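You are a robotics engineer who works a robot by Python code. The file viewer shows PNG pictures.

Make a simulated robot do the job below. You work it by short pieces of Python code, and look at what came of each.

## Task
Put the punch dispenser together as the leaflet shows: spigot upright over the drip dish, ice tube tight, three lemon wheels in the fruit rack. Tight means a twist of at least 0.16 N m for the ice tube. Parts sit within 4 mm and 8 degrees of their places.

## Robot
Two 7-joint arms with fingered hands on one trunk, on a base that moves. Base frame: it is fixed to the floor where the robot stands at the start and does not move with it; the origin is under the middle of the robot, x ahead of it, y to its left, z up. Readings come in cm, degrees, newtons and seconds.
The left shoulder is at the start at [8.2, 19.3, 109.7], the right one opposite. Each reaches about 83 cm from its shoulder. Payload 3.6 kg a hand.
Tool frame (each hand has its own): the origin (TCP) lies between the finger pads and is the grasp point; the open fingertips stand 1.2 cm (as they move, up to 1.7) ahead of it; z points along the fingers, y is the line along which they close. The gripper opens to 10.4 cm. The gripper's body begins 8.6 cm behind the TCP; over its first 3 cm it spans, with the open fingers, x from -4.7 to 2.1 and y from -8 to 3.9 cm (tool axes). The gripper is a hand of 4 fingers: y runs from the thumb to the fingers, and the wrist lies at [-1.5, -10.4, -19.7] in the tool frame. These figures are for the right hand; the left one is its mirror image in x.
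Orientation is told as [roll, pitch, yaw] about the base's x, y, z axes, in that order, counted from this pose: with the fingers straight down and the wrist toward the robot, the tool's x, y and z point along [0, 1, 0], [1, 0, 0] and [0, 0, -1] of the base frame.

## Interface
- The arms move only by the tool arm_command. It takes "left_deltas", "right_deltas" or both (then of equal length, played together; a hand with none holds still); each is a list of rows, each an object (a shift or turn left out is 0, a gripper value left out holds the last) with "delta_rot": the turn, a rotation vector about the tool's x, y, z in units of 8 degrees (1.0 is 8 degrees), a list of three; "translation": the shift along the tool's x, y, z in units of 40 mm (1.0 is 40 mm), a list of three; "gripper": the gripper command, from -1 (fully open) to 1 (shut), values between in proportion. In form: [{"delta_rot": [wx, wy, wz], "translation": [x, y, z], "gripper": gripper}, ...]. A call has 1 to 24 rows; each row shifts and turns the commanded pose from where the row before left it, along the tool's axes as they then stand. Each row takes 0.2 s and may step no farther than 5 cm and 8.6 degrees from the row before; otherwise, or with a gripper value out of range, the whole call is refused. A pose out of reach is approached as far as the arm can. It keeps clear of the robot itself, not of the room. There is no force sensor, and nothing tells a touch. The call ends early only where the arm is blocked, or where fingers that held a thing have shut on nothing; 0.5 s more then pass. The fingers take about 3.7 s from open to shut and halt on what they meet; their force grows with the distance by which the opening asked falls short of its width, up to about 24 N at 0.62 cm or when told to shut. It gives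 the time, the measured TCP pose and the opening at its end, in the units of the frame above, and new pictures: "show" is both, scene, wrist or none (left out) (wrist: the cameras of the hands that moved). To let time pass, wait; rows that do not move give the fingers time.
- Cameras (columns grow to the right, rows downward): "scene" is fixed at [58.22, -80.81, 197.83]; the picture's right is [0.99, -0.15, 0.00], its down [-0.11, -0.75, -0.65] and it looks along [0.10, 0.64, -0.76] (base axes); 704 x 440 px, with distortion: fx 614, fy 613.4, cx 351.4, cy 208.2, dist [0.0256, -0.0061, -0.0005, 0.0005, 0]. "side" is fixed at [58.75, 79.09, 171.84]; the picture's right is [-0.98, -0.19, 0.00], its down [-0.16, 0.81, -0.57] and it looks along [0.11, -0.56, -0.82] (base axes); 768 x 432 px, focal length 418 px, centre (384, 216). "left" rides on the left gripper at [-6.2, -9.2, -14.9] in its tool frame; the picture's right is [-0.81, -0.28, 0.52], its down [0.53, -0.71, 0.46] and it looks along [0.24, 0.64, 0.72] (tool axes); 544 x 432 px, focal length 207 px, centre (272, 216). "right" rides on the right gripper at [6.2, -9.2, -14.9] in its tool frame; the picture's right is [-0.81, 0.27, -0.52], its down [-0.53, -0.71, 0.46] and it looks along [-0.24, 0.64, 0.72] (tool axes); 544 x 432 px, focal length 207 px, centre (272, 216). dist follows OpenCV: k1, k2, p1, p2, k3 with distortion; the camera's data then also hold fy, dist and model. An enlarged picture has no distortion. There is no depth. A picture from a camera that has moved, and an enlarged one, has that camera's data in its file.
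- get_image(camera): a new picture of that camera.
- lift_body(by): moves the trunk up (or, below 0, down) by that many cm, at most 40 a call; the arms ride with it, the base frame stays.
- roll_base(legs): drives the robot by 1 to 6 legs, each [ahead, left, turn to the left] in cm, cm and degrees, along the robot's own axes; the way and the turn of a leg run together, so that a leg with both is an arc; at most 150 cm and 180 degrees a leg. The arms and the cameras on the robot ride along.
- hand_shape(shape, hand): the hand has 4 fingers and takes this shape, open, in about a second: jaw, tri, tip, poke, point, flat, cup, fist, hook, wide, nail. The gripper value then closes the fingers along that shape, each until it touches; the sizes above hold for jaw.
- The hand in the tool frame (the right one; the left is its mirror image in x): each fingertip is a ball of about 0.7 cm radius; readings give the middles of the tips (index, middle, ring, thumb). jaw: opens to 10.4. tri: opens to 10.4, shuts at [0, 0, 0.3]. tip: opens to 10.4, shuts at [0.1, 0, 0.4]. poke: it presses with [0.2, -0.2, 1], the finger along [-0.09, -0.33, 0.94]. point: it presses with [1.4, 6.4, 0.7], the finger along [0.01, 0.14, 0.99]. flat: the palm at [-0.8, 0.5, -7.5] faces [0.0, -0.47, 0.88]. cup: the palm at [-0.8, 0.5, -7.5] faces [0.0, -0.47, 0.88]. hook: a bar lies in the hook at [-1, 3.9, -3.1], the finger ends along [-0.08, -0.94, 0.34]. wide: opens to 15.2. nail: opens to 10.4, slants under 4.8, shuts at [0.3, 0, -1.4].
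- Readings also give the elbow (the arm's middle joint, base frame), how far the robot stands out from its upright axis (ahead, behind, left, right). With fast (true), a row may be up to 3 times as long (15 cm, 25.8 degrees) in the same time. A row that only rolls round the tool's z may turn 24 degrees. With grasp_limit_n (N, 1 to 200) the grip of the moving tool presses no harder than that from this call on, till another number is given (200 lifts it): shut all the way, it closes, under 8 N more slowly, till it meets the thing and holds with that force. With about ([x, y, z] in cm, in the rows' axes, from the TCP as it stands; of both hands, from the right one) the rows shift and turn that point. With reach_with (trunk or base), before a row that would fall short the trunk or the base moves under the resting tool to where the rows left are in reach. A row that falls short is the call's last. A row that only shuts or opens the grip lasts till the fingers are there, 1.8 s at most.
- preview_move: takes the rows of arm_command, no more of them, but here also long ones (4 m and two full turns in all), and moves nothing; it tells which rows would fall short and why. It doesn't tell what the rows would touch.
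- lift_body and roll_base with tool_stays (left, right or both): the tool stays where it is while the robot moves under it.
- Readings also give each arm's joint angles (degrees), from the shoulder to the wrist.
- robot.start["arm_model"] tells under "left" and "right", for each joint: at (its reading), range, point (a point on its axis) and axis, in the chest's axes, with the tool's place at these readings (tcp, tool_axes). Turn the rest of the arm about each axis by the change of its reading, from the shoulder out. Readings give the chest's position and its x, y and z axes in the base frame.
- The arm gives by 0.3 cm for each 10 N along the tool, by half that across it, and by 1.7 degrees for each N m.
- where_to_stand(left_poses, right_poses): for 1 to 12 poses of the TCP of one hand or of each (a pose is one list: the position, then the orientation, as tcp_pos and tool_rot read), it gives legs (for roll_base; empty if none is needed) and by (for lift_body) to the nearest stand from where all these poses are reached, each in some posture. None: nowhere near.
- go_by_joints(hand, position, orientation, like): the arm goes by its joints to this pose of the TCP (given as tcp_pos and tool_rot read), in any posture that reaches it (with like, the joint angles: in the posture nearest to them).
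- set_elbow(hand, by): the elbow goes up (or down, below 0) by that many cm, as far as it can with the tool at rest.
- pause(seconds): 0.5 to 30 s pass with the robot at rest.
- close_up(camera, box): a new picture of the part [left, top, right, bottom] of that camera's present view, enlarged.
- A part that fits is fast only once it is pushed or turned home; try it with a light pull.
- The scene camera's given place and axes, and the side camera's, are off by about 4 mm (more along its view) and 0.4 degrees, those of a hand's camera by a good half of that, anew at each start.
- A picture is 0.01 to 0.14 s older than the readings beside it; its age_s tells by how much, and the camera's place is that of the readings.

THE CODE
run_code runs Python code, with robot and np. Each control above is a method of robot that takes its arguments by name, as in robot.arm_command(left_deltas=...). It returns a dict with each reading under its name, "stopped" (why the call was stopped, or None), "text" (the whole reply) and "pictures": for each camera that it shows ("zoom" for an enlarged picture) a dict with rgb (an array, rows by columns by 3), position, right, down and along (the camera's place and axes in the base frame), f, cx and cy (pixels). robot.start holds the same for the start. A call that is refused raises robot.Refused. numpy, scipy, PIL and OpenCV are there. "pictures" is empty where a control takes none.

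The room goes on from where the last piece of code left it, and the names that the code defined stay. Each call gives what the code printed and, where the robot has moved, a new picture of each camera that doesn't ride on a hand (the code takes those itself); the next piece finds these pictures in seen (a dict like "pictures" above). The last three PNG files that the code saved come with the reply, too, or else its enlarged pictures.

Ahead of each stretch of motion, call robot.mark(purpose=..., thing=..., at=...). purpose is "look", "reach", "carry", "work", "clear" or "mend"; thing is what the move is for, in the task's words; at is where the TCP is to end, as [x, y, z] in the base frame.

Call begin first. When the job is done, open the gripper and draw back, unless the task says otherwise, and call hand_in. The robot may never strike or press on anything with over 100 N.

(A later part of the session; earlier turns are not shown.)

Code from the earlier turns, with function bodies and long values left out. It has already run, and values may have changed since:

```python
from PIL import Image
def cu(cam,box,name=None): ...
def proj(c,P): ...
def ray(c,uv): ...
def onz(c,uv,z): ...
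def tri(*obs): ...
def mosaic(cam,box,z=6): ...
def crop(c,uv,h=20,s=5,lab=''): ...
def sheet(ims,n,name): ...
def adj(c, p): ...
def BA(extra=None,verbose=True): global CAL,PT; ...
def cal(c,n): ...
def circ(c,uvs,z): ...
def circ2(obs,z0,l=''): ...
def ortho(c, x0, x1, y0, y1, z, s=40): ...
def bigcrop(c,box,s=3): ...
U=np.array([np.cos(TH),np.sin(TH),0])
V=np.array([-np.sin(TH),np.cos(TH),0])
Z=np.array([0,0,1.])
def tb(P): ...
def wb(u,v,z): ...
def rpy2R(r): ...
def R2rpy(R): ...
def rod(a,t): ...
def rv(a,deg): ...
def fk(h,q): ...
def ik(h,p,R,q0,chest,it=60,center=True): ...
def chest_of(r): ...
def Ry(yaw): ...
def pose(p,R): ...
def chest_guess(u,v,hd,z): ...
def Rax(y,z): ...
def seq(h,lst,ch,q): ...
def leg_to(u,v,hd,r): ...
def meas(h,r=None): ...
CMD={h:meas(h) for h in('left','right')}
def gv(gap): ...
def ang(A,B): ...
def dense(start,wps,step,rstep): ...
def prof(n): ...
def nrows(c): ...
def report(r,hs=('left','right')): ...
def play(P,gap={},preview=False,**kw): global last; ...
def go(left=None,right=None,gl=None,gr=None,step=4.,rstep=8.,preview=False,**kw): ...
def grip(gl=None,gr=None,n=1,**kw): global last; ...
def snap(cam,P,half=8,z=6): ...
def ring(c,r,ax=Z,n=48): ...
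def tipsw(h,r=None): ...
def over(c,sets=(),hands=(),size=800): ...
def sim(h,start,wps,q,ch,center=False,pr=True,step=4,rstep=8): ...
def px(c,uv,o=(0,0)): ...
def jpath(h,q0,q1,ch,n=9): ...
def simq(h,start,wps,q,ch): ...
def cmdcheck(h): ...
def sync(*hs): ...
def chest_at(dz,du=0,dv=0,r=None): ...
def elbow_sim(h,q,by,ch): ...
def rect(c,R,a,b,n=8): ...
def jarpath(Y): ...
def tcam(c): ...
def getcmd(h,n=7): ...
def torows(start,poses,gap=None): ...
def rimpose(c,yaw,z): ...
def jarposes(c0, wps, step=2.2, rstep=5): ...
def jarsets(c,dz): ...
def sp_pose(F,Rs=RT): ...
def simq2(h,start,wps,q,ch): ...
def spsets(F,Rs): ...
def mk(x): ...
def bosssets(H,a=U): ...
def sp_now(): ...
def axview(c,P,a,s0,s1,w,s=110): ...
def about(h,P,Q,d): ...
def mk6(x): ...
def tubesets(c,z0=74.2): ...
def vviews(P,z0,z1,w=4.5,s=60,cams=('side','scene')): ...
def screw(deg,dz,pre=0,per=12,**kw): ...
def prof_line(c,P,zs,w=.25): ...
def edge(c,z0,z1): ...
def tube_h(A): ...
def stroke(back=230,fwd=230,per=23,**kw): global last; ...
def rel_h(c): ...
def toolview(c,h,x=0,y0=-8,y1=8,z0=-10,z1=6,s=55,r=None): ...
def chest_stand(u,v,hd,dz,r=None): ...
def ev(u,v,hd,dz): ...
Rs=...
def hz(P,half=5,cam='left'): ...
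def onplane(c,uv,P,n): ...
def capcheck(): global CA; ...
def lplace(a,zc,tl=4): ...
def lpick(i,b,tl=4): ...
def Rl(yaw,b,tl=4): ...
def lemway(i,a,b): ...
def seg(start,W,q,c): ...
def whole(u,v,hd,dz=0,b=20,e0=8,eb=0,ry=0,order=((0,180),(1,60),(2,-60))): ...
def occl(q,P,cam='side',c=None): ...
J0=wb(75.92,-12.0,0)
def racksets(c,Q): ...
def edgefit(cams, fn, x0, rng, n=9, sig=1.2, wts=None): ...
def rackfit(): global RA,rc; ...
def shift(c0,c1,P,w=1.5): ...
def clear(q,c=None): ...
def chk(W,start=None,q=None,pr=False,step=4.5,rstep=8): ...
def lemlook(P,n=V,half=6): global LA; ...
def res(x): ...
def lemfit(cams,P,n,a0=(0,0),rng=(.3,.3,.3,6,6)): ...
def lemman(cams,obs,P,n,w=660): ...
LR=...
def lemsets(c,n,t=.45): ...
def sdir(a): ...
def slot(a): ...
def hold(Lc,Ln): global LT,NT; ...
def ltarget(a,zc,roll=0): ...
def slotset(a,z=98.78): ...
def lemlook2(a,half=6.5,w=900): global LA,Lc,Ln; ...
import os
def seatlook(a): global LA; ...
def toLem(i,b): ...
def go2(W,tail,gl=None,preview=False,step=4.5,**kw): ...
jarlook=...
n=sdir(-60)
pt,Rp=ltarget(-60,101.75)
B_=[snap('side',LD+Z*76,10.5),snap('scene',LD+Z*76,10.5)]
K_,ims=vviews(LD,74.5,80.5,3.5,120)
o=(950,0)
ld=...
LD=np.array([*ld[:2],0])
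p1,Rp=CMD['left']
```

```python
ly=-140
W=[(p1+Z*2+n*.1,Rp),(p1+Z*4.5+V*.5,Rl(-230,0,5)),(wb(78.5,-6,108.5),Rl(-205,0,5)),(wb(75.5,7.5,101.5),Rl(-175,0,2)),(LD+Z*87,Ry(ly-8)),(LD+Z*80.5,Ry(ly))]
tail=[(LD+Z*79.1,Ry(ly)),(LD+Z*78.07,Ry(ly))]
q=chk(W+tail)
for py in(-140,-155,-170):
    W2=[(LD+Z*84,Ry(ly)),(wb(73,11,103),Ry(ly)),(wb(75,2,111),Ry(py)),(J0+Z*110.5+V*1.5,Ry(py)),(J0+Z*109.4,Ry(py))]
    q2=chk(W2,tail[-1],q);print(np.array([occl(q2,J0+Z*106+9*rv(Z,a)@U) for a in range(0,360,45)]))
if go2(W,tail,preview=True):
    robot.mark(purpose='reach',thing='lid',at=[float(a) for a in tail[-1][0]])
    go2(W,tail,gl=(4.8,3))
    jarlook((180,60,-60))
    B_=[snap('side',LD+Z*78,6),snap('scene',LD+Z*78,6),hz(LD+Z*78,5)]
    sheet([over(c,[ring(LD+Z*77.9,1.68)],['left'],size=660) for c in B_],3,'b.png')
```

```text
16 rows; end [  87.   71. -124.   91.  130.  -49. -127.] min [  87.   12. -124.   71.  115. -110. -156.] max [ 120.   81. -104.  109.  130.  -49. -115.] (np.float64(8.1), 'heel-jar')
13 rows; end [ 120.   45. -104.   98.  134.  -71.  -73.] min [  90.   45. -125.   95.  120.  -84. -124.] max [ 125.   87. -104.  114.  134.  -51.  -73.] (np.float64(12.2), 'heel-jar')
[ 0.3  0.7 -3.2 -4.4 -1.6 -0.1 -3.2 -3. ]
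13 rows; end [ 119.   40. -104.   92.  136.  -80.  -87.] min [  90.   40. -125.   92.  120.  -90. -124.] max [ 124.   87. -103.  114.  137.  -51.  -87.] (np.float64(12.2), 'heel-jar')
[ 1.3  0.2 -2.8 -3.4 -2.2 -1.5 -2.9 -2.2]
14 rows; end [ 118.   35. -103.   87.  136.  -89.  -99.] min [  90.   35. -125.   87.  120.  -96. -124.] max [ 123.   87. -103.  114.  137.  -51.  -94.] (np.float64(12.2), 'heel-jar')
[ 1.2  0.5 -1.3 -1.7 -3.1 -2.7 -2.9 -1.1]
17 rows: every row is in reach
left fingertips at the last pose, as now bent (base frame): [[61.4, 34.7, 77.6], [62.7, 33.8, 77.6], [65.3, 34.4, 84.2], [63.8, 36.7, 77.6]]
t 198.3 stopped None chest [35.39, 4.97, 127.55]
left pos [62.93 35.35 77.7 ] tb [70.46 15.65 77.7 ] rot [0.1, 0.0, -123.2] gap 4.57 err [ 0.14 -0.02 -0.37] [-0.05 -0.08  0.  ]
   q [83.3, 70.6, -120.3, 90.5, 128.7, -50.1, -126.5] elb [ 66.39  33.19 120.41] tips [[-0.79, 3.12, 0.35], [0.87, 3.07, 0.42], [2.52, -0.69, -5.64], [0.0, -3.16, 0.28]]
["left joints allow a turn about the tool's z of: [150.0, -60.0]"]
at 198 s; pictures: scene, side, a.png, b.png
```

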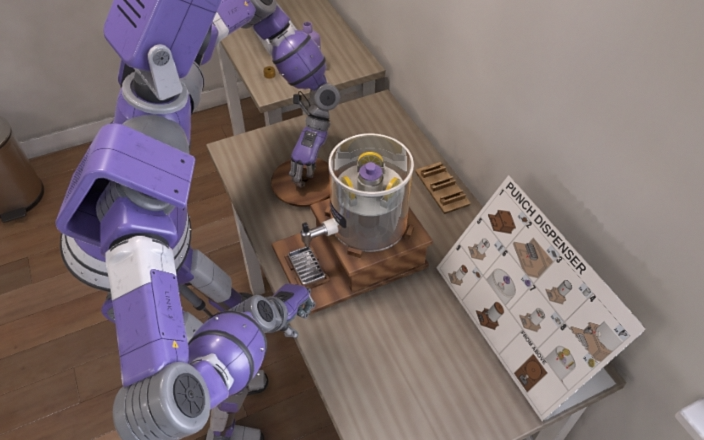

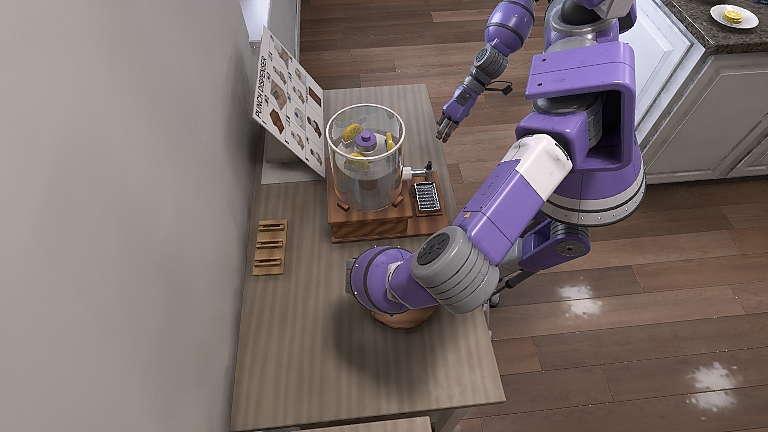

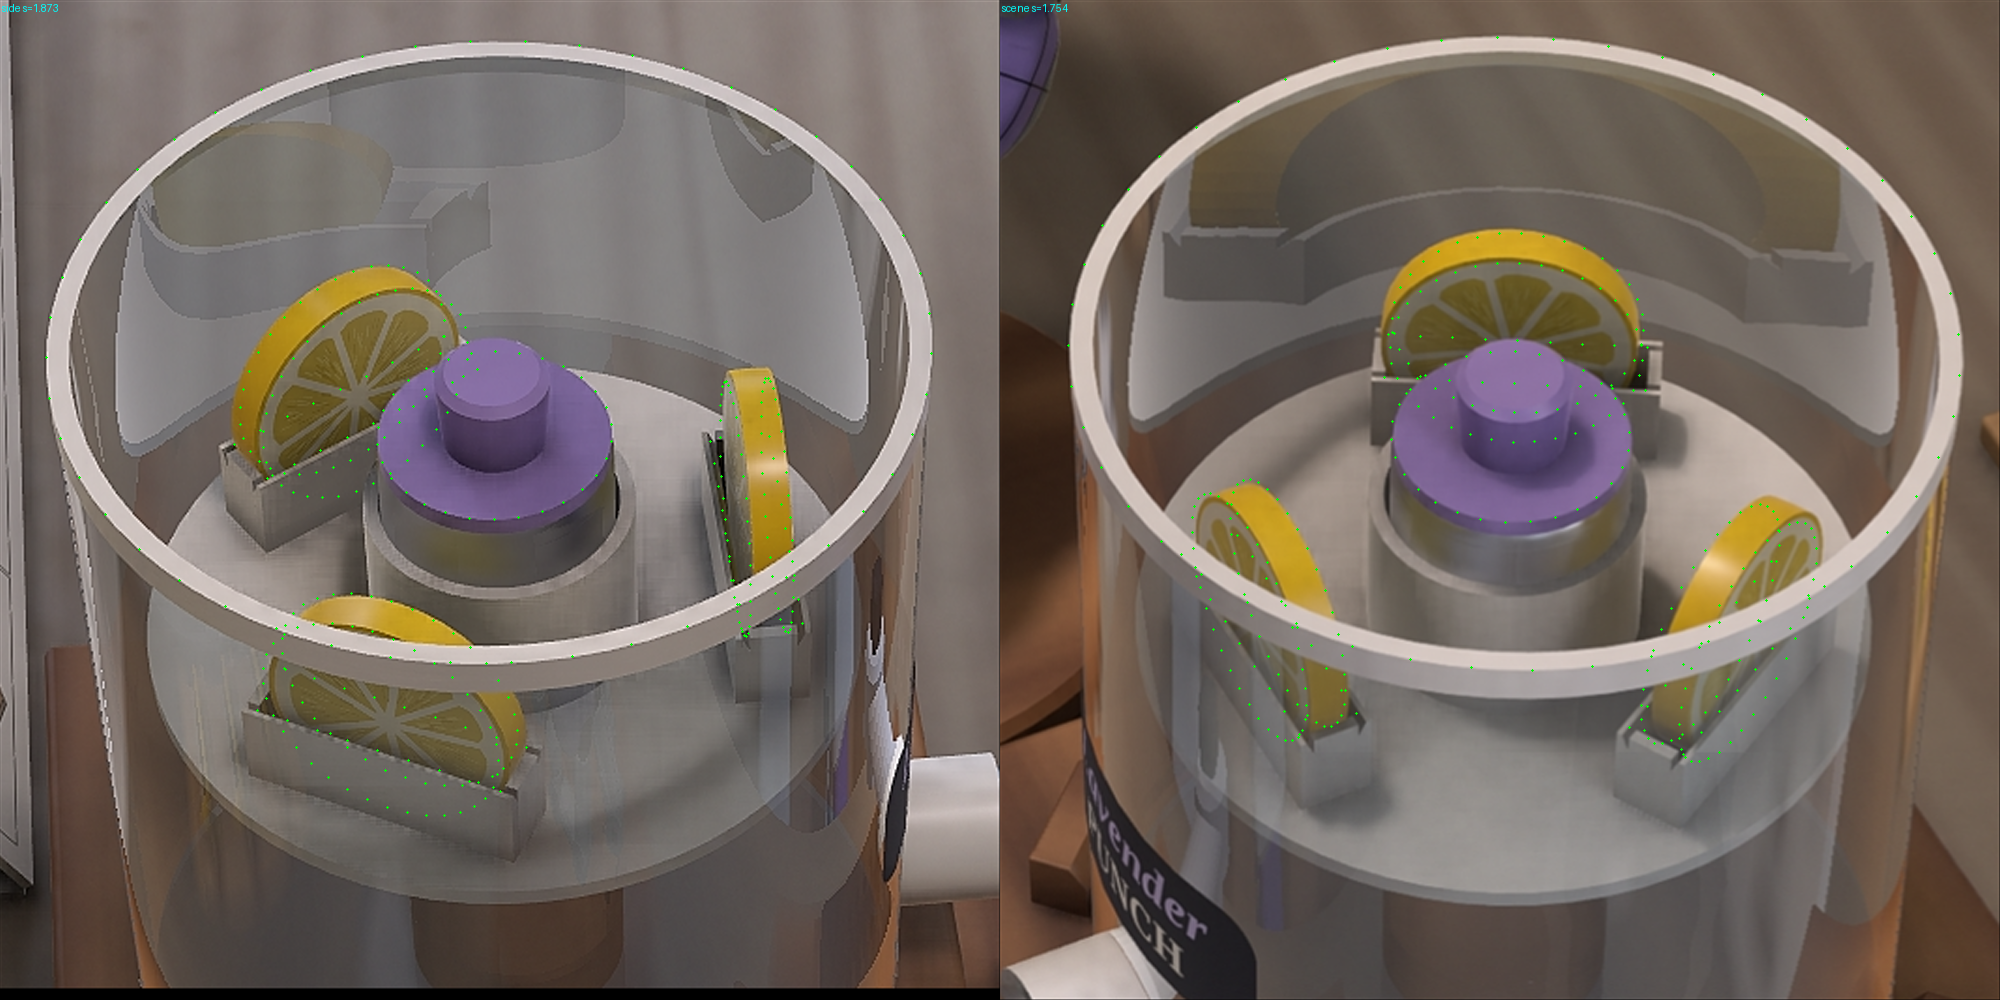

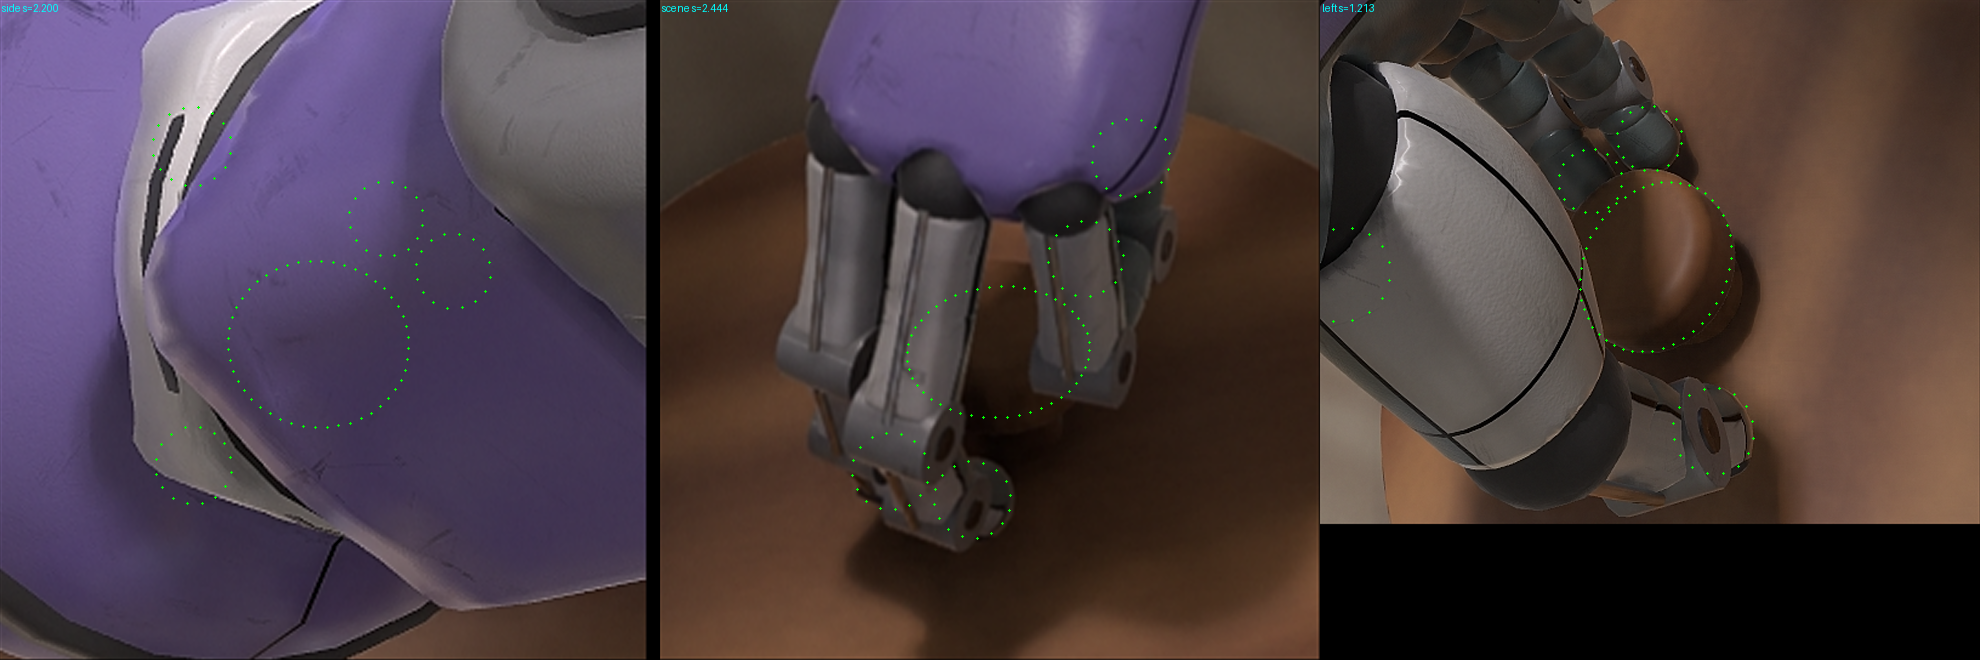

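```python
p1=CMD['left'][0]+Z*.25-U*.07
play({'left':[(p1,Ry(ly))]*5},{'left':0},grasp_limit_n=14)
B_=[snap('scene',LD+Z*76,10.5),hz(LD+Z*76,10)]
sheet([over(c,[ring(LD+Z*77.9,1.68),ring(LD+Z*75.9,8.81)],['left'],size=900) for c in B_],2,'b.png')
```

```text
t 199.7 stopped None chest [35.39, 4.97, 127.55]
left pos [62.9  35.28 78.13] tb [70.41 15.59 78.13] rot [0.1, 0.0, -123.2] gap 2.74 err [ 0.18 -0.07 -0.19] [-0.05 -0.08  0.  ]
   q [83.8, 71.3, -120.2, 91.4, 128.1, -50.3, -125.8] elb [ 66.26  33.58 120.59] tips [[-0.85, 2.06, 0.41], [0.96, 2.02, 0.46], [2.5, -0.75, -5.72], [-0.05, -2.22, 0.34]]
["left joints allow a turn about the tool's z of: [150.0, -60.0]"]
at 200 s; pictures: scene, side, b.png
```

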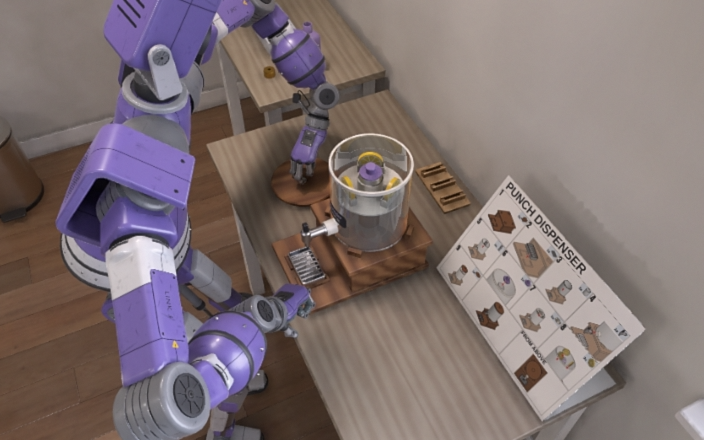

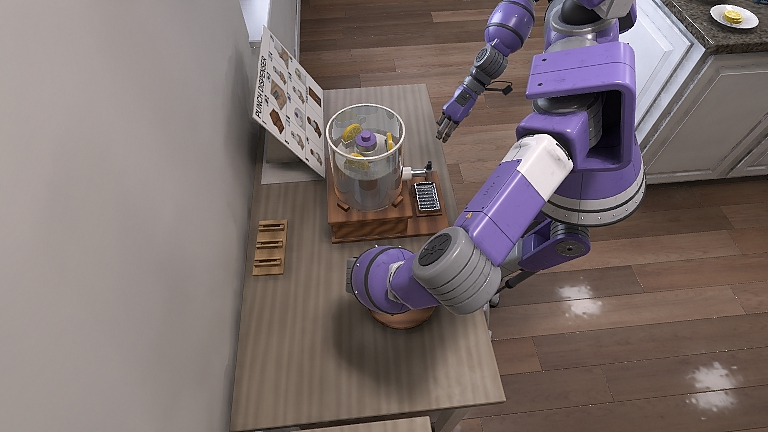

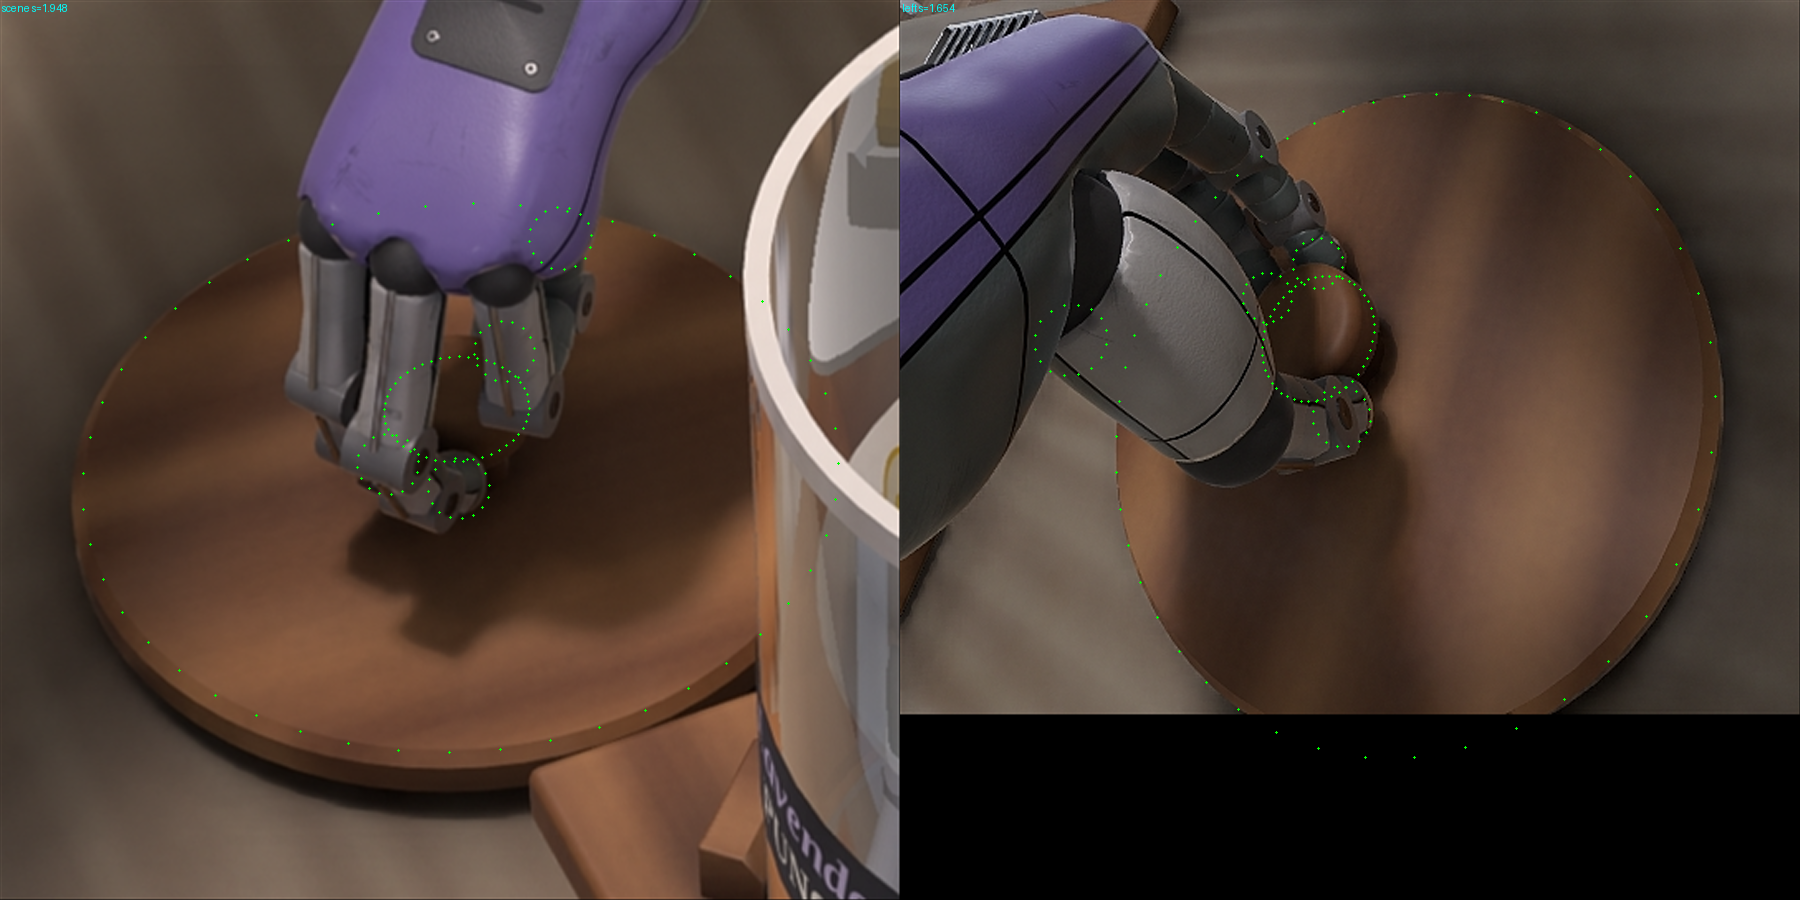

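```python
py=-155;Rp=Ry(py);pt=J0+Z*109.75
W=[(LD+Z*83+U*.4,Ry(ly)),(wb(75,12,101),Ry(ly-3)),(wb(76.3,4.5,111.4),Ry(ly-8)),(J0+Z*111+V*2.5,Rp),(pt,Rp)]
chk(W,step=4)
f,c=dense(CMD['left'],W,4,8);o=[]
for a in np.linspace(0,1,40):
    p,R=f(a);o.append(round(np.hypot(max(np.linalg.norm((p-J0)[:2])-18.1,0),max(p[2]-4-105,0)),1))
print(np.array(o))
def lidlook():
    global B_,lc
    p,R=CMD['left'];lc=p+R@[0,0,2.3]
    B_=[snap('side',J0+Z*106,11),snap('scene',J0+Z*106,11),hz(lc,11)]
    sheet([over(c,[ring(lc,8.81,R[:,2]),ring(J0+Z*105,9.01)],size=1000) for c in B_[:2]],2,'a.png')
    Image.fromarray(over(B_[2],[ring(lc,8.81,R[:,2]),ring(J0+Z*105,9.01)],size=900)).save('b.png')
if go(left=W+[(pt-Z*2,Rp)],preview=True):
    robot.mark(purpose='carry',thing='lid',at=[float(a) for a in J0+Z*108.4])
    go(left=W);lidlook()
```

```text
15 rows; end [ 117.   41. -100.   92.  134.  -82.  -85.] min [  87.   41. -120.   92.  121.  -91. -123.] max [121.  84. -99. 107. 135. -53. -85.] (np.float64(12.5), 'heel-jar')
[10.2 10.2 10.2 10.1 10.   9.9  9.7  9.5  9.2  8.9  8.6  8.3  7.9  7.6
  7.2  6.8  6.4  6.   5.5  5.   4.4  3.8  3.2  2.4  1.6  1.5  2.1  2.4
  2.4  2.4  2.4  2.3  2.3  2.3  2.2  2.2  2.1  2.   1.5  0.8]
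16 rows: every row is in reach
left fingertips at the last pose, as now bent (base frame): [[74.1, 9.8, 107.2], [75.3, 8.5, 107.2], [78.3, 9.1, 113.5], [77.8, 11.9, 107.3]]
t 203.1 stopped None chest [35.47, 5.0, 127.5]
left pos [ 76.14  10.26 109.61] tb [ 75.86 -12.18 109.61] rot [-0.1, 0.2, -138.4] gap 2.42 err [-0.01 -0.2  -0.14] [ 0.21 -0.08 -0.2 ]
   q [117.3, 40.4, -100.3, 92.0, 134.6, -81.5, -84.8] elb [ 75.18  17.98 130.96] tips [[-0.85, 2.06, 0.41], [0.92, 1.9, 0.4], [2.47, -0.38, -6.58], [-0.1, -2.09, 0.34]]
["left joints allow a turn about the tool's z of: [110.0, -250.0]"]
at 203 s; pictures: scene, side, a.png, b.png
```

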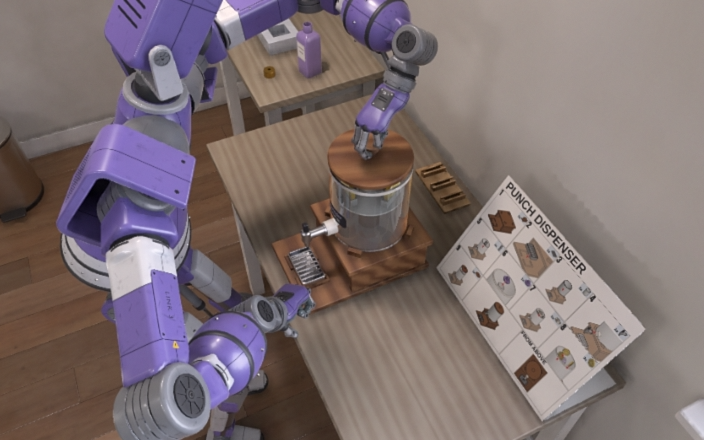

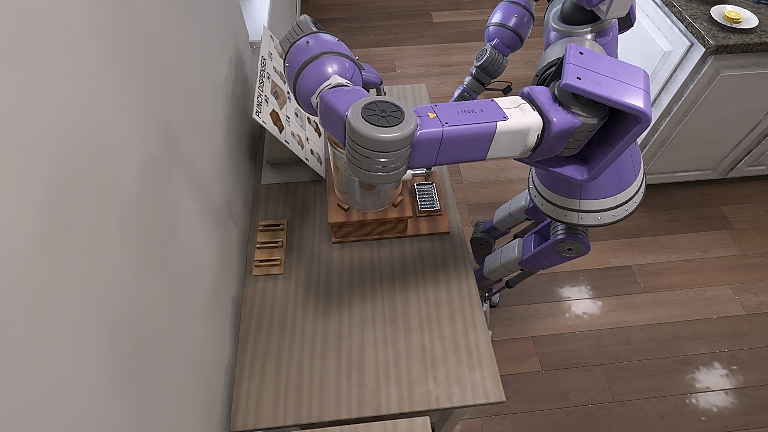

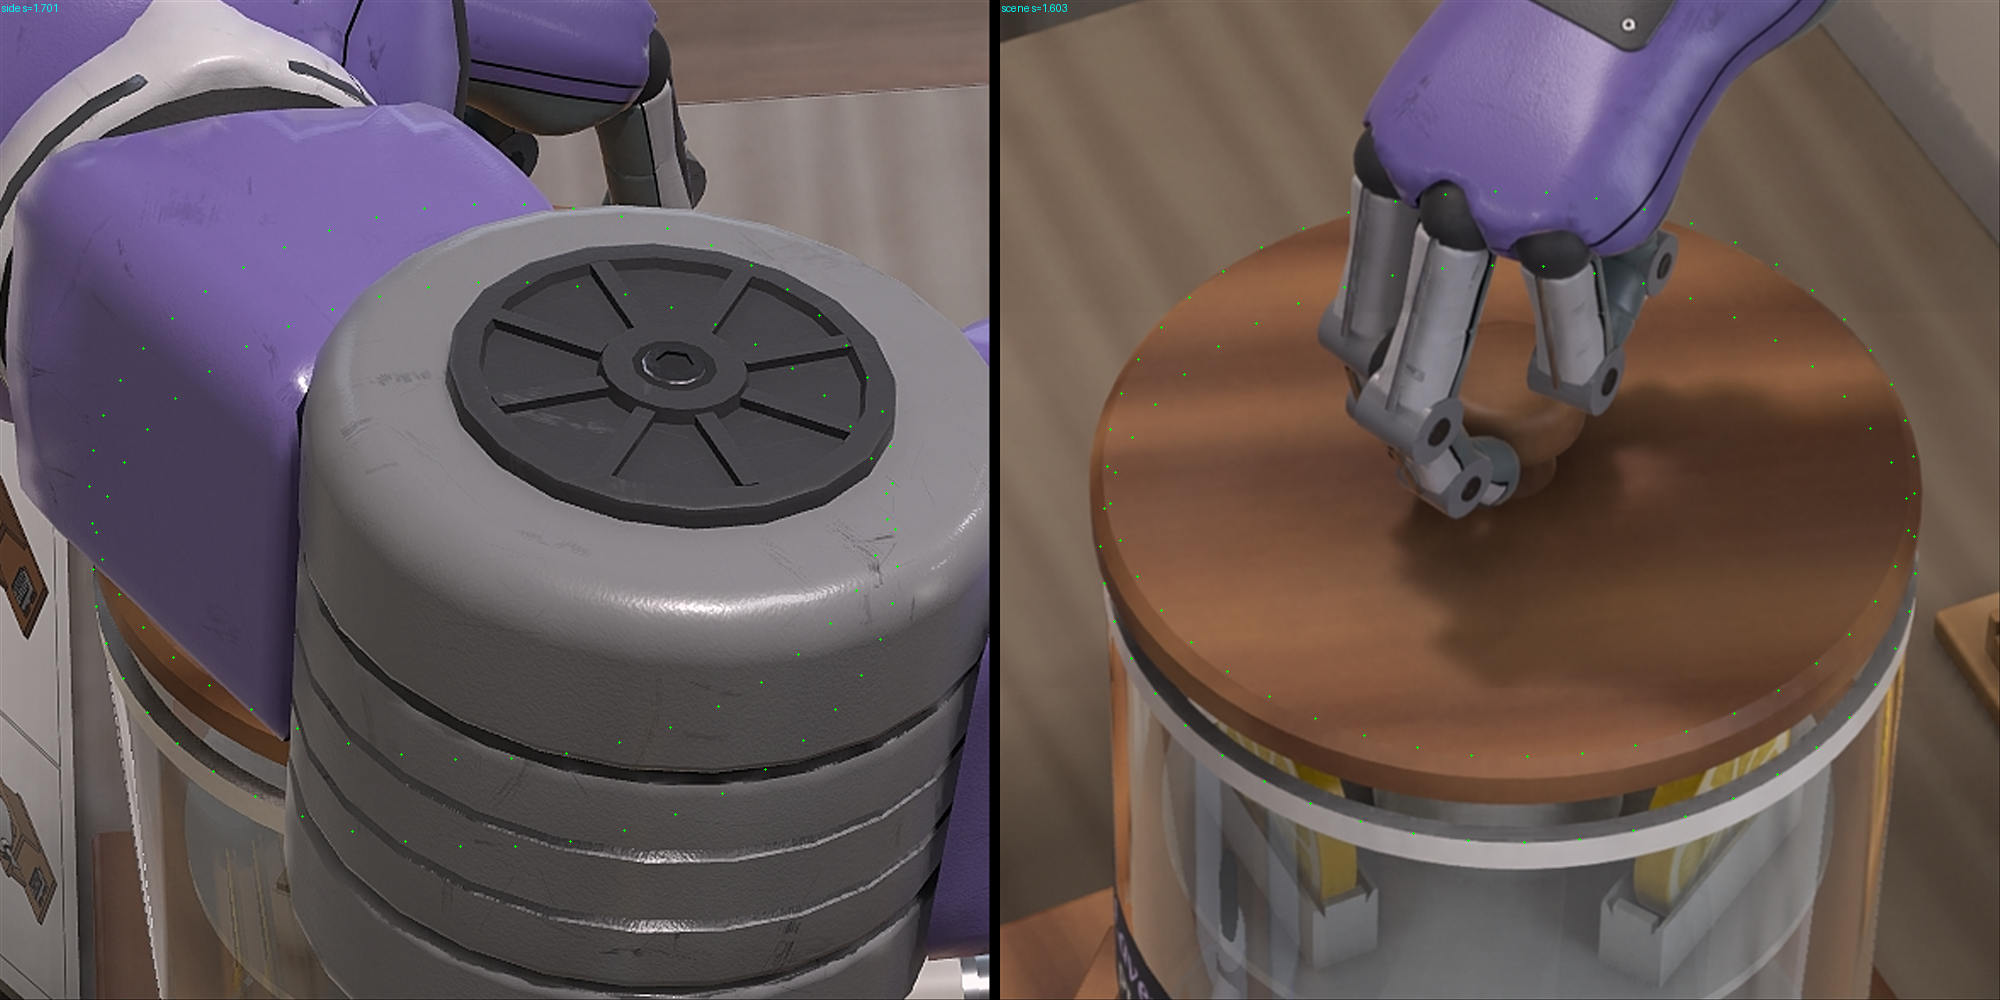

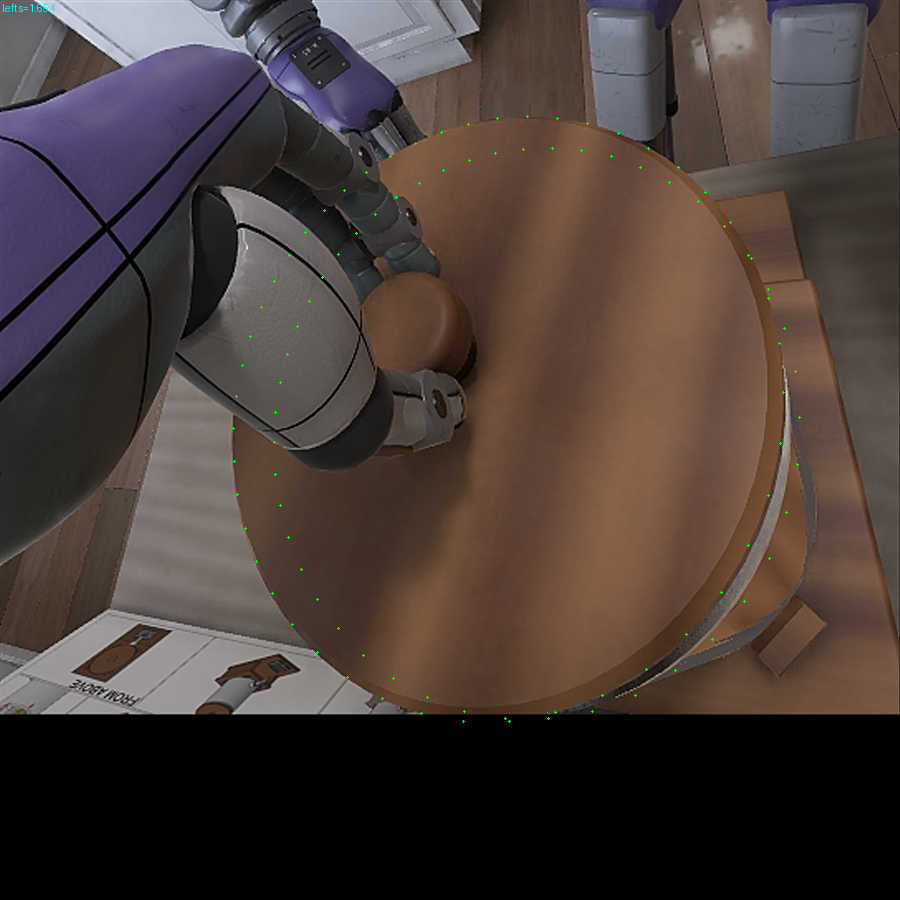

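```python
p1=pt+U*.07
play({'left':[(p1-Z*d,Rp) for d in(.4,.8,1.2,1.5,1.7)]})
def lidlook():
    global B_,lc
    lc=J0+Z*106.0
    B_=[snap('side',J0+Z*106,11),snap('scene',J0+Z*106,11),hz(lc,11),hz(J0+Z*103,12,'right')]
    sheet([over(c,[ring(lc,8.81),ring(J0+Z*105,9.1)],size=1000) for c in B_[:2]],2,'a.png')
    sheet([over(c,size=800) for c in B_[2:]],2,'b.png')
try: lidlook()
except Exception as e:
    print(e);B_=[snap('side',J0+Z*106,11),snap('scene',J0+Z*106,11)];sheet([over(c,[ring(lc,8.81),ring(J0+Z*105,9.1)],size=1000) for c in B_[:2]],2,'a.png')
```

```text
t 204.3 stopped None chest [35.43, 4.99, 127.52]
left pos [ 76.26  10.47 108.27] tb [ 76.03 -12.02 108.27] rot [0.2, 0.2, -138.2] gap 2.46 err [ 0.04 -0.01  0.22] [-0.02 -0.28 -0.  ]
   q [115.5, 40.7, -100.4, 91.8, 133.4, -80.6, -85.9] elb [ 75.32  17.86 130.33] tips [[-0.85, 2.06, 0.41], [0.92, 1.9, 0.4], [2.47, -0.38, -6.58], [-0.1, -2.09, 0.34]]
["left joints allow a turn about the tool's z of: [110.0, -250.0]"]
at 204 s; pictures: scene, side, a.png, b.png
```

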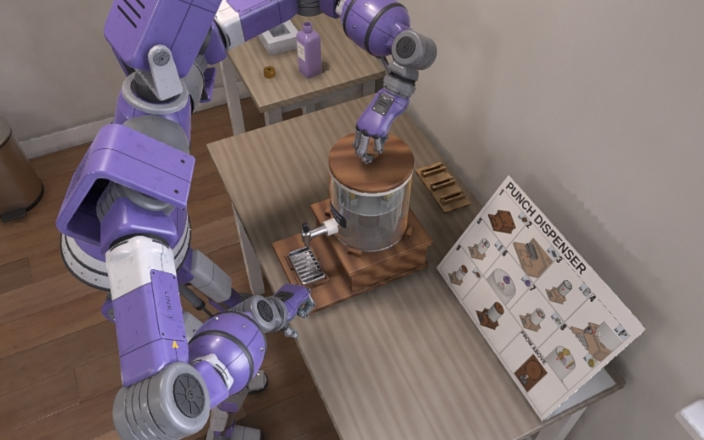

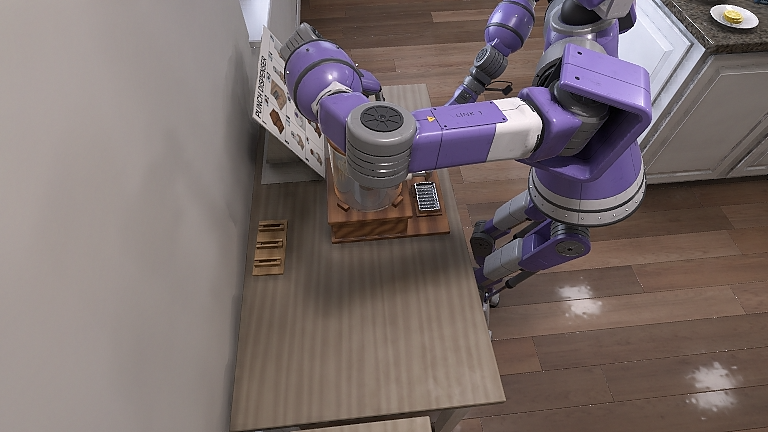

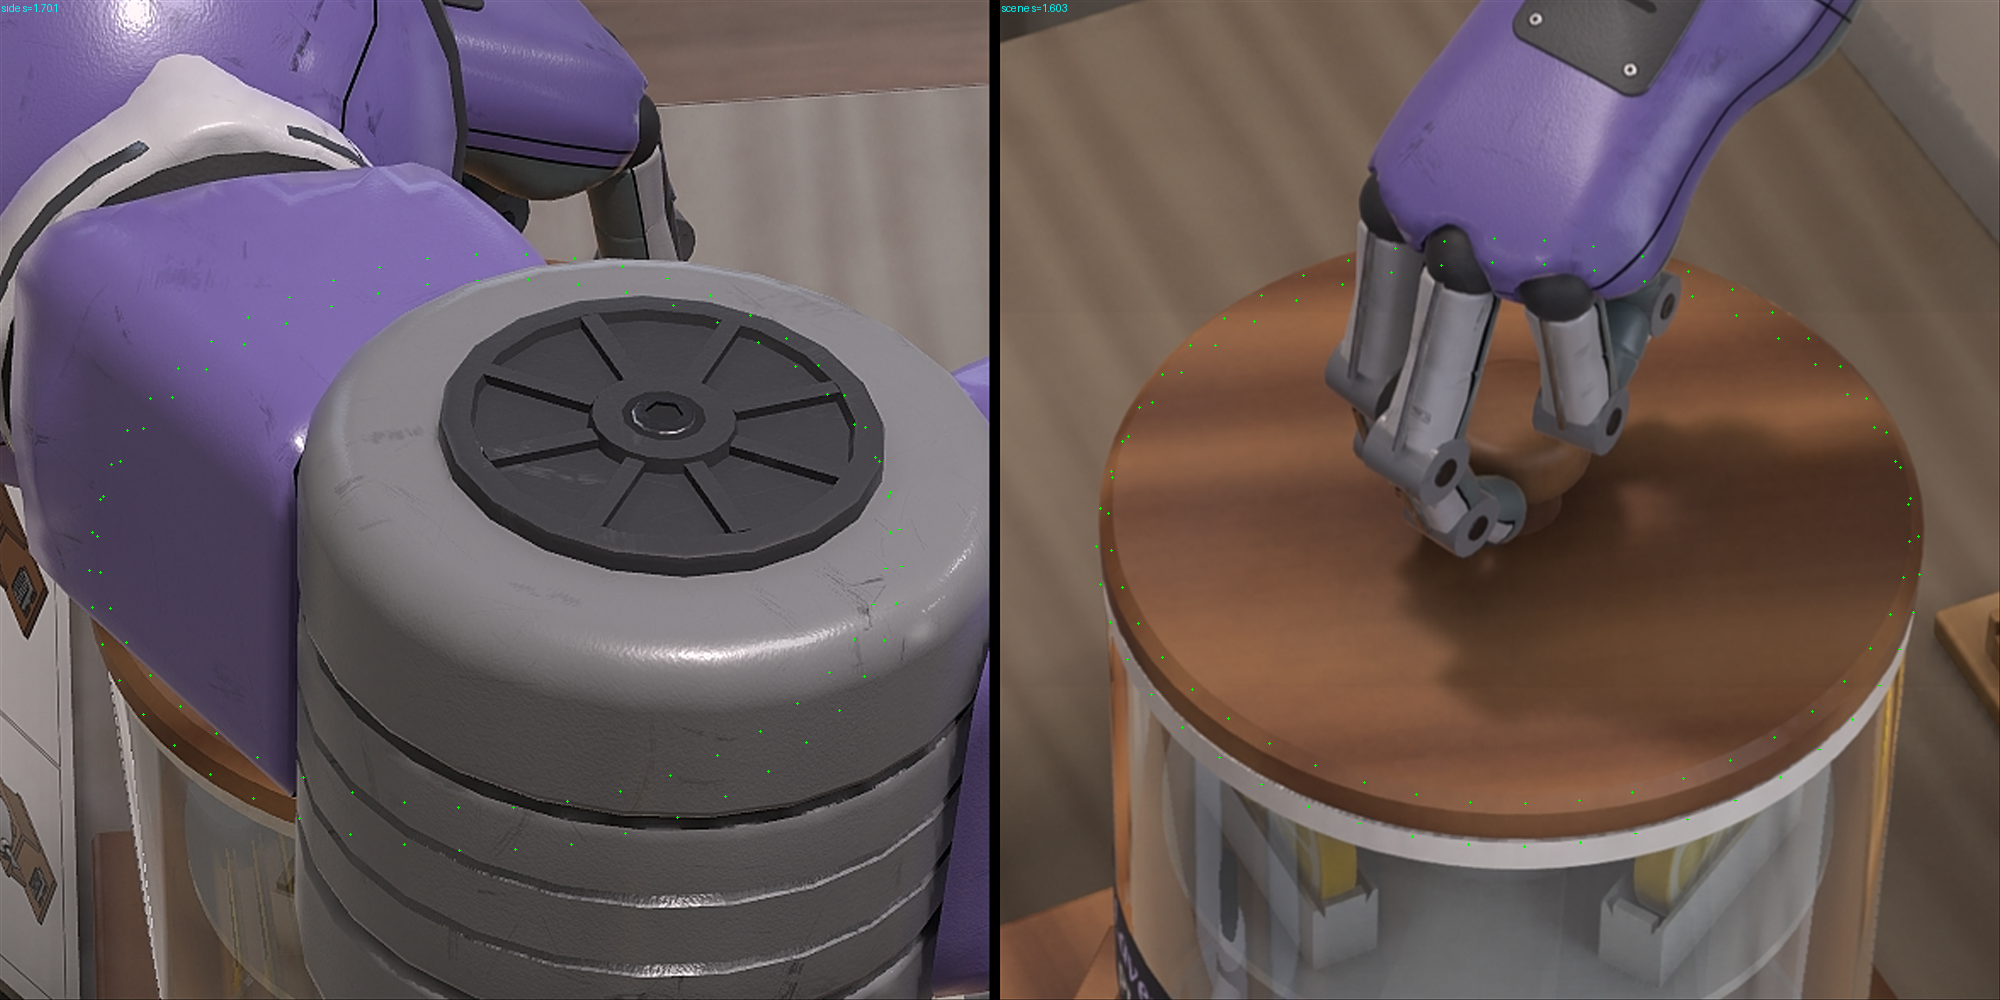

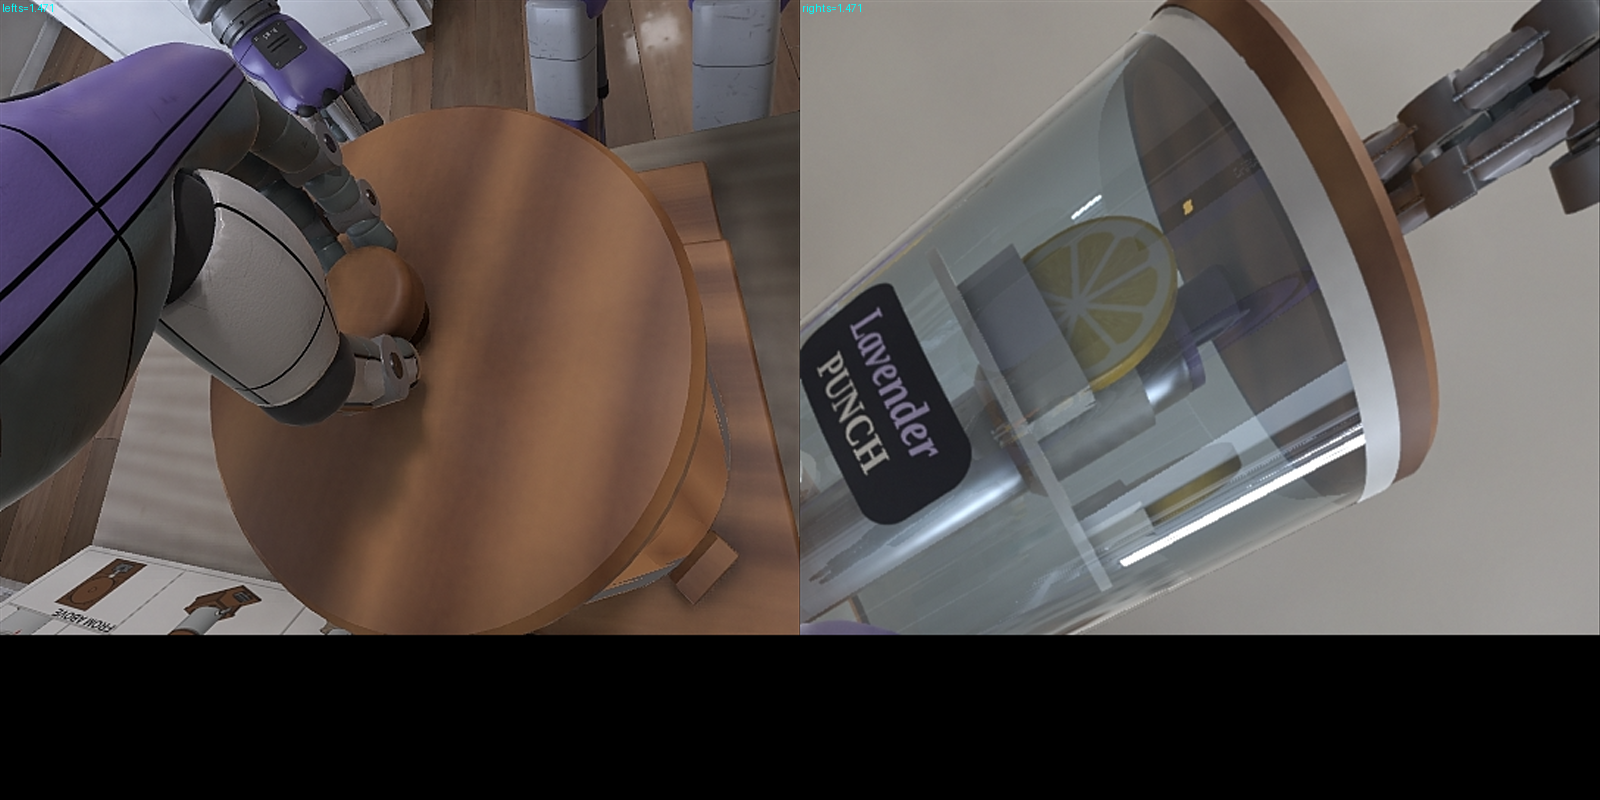

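```python
W=[(J0+Z*111.5,Rp),(wb(76,-4,113),Ry(-151)),(wb(75,9,106),Ry(-145)),(wb(73,16,92),Ry(-140))]
q=chk(W);print(np.array([occl(q,J0+Z*106+9*rv(Z,a)@U) for a in range(0,360,45)]),occl(q,wb(60,-12,88)),occl(q,wb(76,-3,85)))
if go(left=W,preview=True):
    robot.mark(purpose='clear',thing='lid',at=[float(a) for a in W[-1][0]])
    play({'left':[(p1-Z*1.45,Rp)]*4},{'left':5.0})
    go(left=W,gl=8,step=4.5)
    B_=[snap('side',wb(70,-12,92),22),snap('scene',wb(70,-12,92),22)]
    sets=[ring(J0+Z*106,8.81),ring(J0+Z*85.1,9.0)]+spsets(wb(64.45,-12.0,88.4),Rs)+sum([lemsets(slot(a)+Z*(96.78+LR),sdir(a)) for a in(180,60,-60)],[])
    sheet([over(c,sets,size=1000) for c in B_],2,'a.png')
    sheet([over(c,size=900) for c in(hz(wb(63,-12,86),8,'right'),hz(J0+Z*99,12,'right'))],2,'b.png')
    K_=[snap('side',wb(61,-12,84),10),snap('scene',wb(61,-12,84),10)]
    sheet([over(c,size=900) for c in K_],2,'c.png')
```

```text
11 rows; end [ 103.   85. -115.  105.  121.  -71. -111.] min [ 103.   41. -115.   92.  121.  -88. -111.] max [122.  86. -99. 109. 136. -71. -83.] (np.float64(12.9), 'heel-jar')
[14.2 11.   9.2 10.3 13.2 15.6 16.8 16.7] 7.0 0.8
12 rows: every row is in reach
left fingertips at the last pose, as now bent (base frame): [[63.4, 35.3, 91.5], [65.0, 34.4, 91.5], [67.6, 35.4, 98.5], [66.3, 38.2, 91.6]]
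t 205.6 stopped None chest [35.46, 4.99, 127.5]
left pos [ 76.22  10.51 108.24] tb [ 76.   -11.97 108.24] rot [0.1, 0.2, -138.2] gap 4.77 err [ 0.    0.03 -0.06] [ 0.06 -0.22 -0.  ]
   q [115.4, 41.0, -100.4, 92.2, 133.2, -80.6, -85.8] elb [ 75.68  17.83 130.11] tips [[-0.91, 3.19, 0.51], [0.94, 3.2, 0.41], [2.56, -0.7, -5.85], [0.0, -3.27, 0.34]]
["left joints allow a turn about the tool's z of: [110.0, -250.0]"]
t 208.4 stopped None chest [35.52, 5.0, 127.49]
left pos [65.39 36.4  91.95] tb [73.12 15.95 91.95] rot [-0.2, -0.2, -123.4] gap 8.22 err [ 0.13 -0.02 -0.05] [-0.06  0.28 -0.2 ]
   q [97.2, 84.8, -108.7, 104.0, 120.9, -71.8, -110.8] elb [ 62.58  37.65 124.93] tips [[-0.87, 4.74, 0.47], [0.93, 4.67, 0.36], [2.49, -0.62, -5.5], [0.03, -4.79, 0.28]]
["left joints allow a turn about the tool's z of: [120.0, -80.0]"]
at 208 s; pictures: scene, side, a.png, b.png, c.png
```

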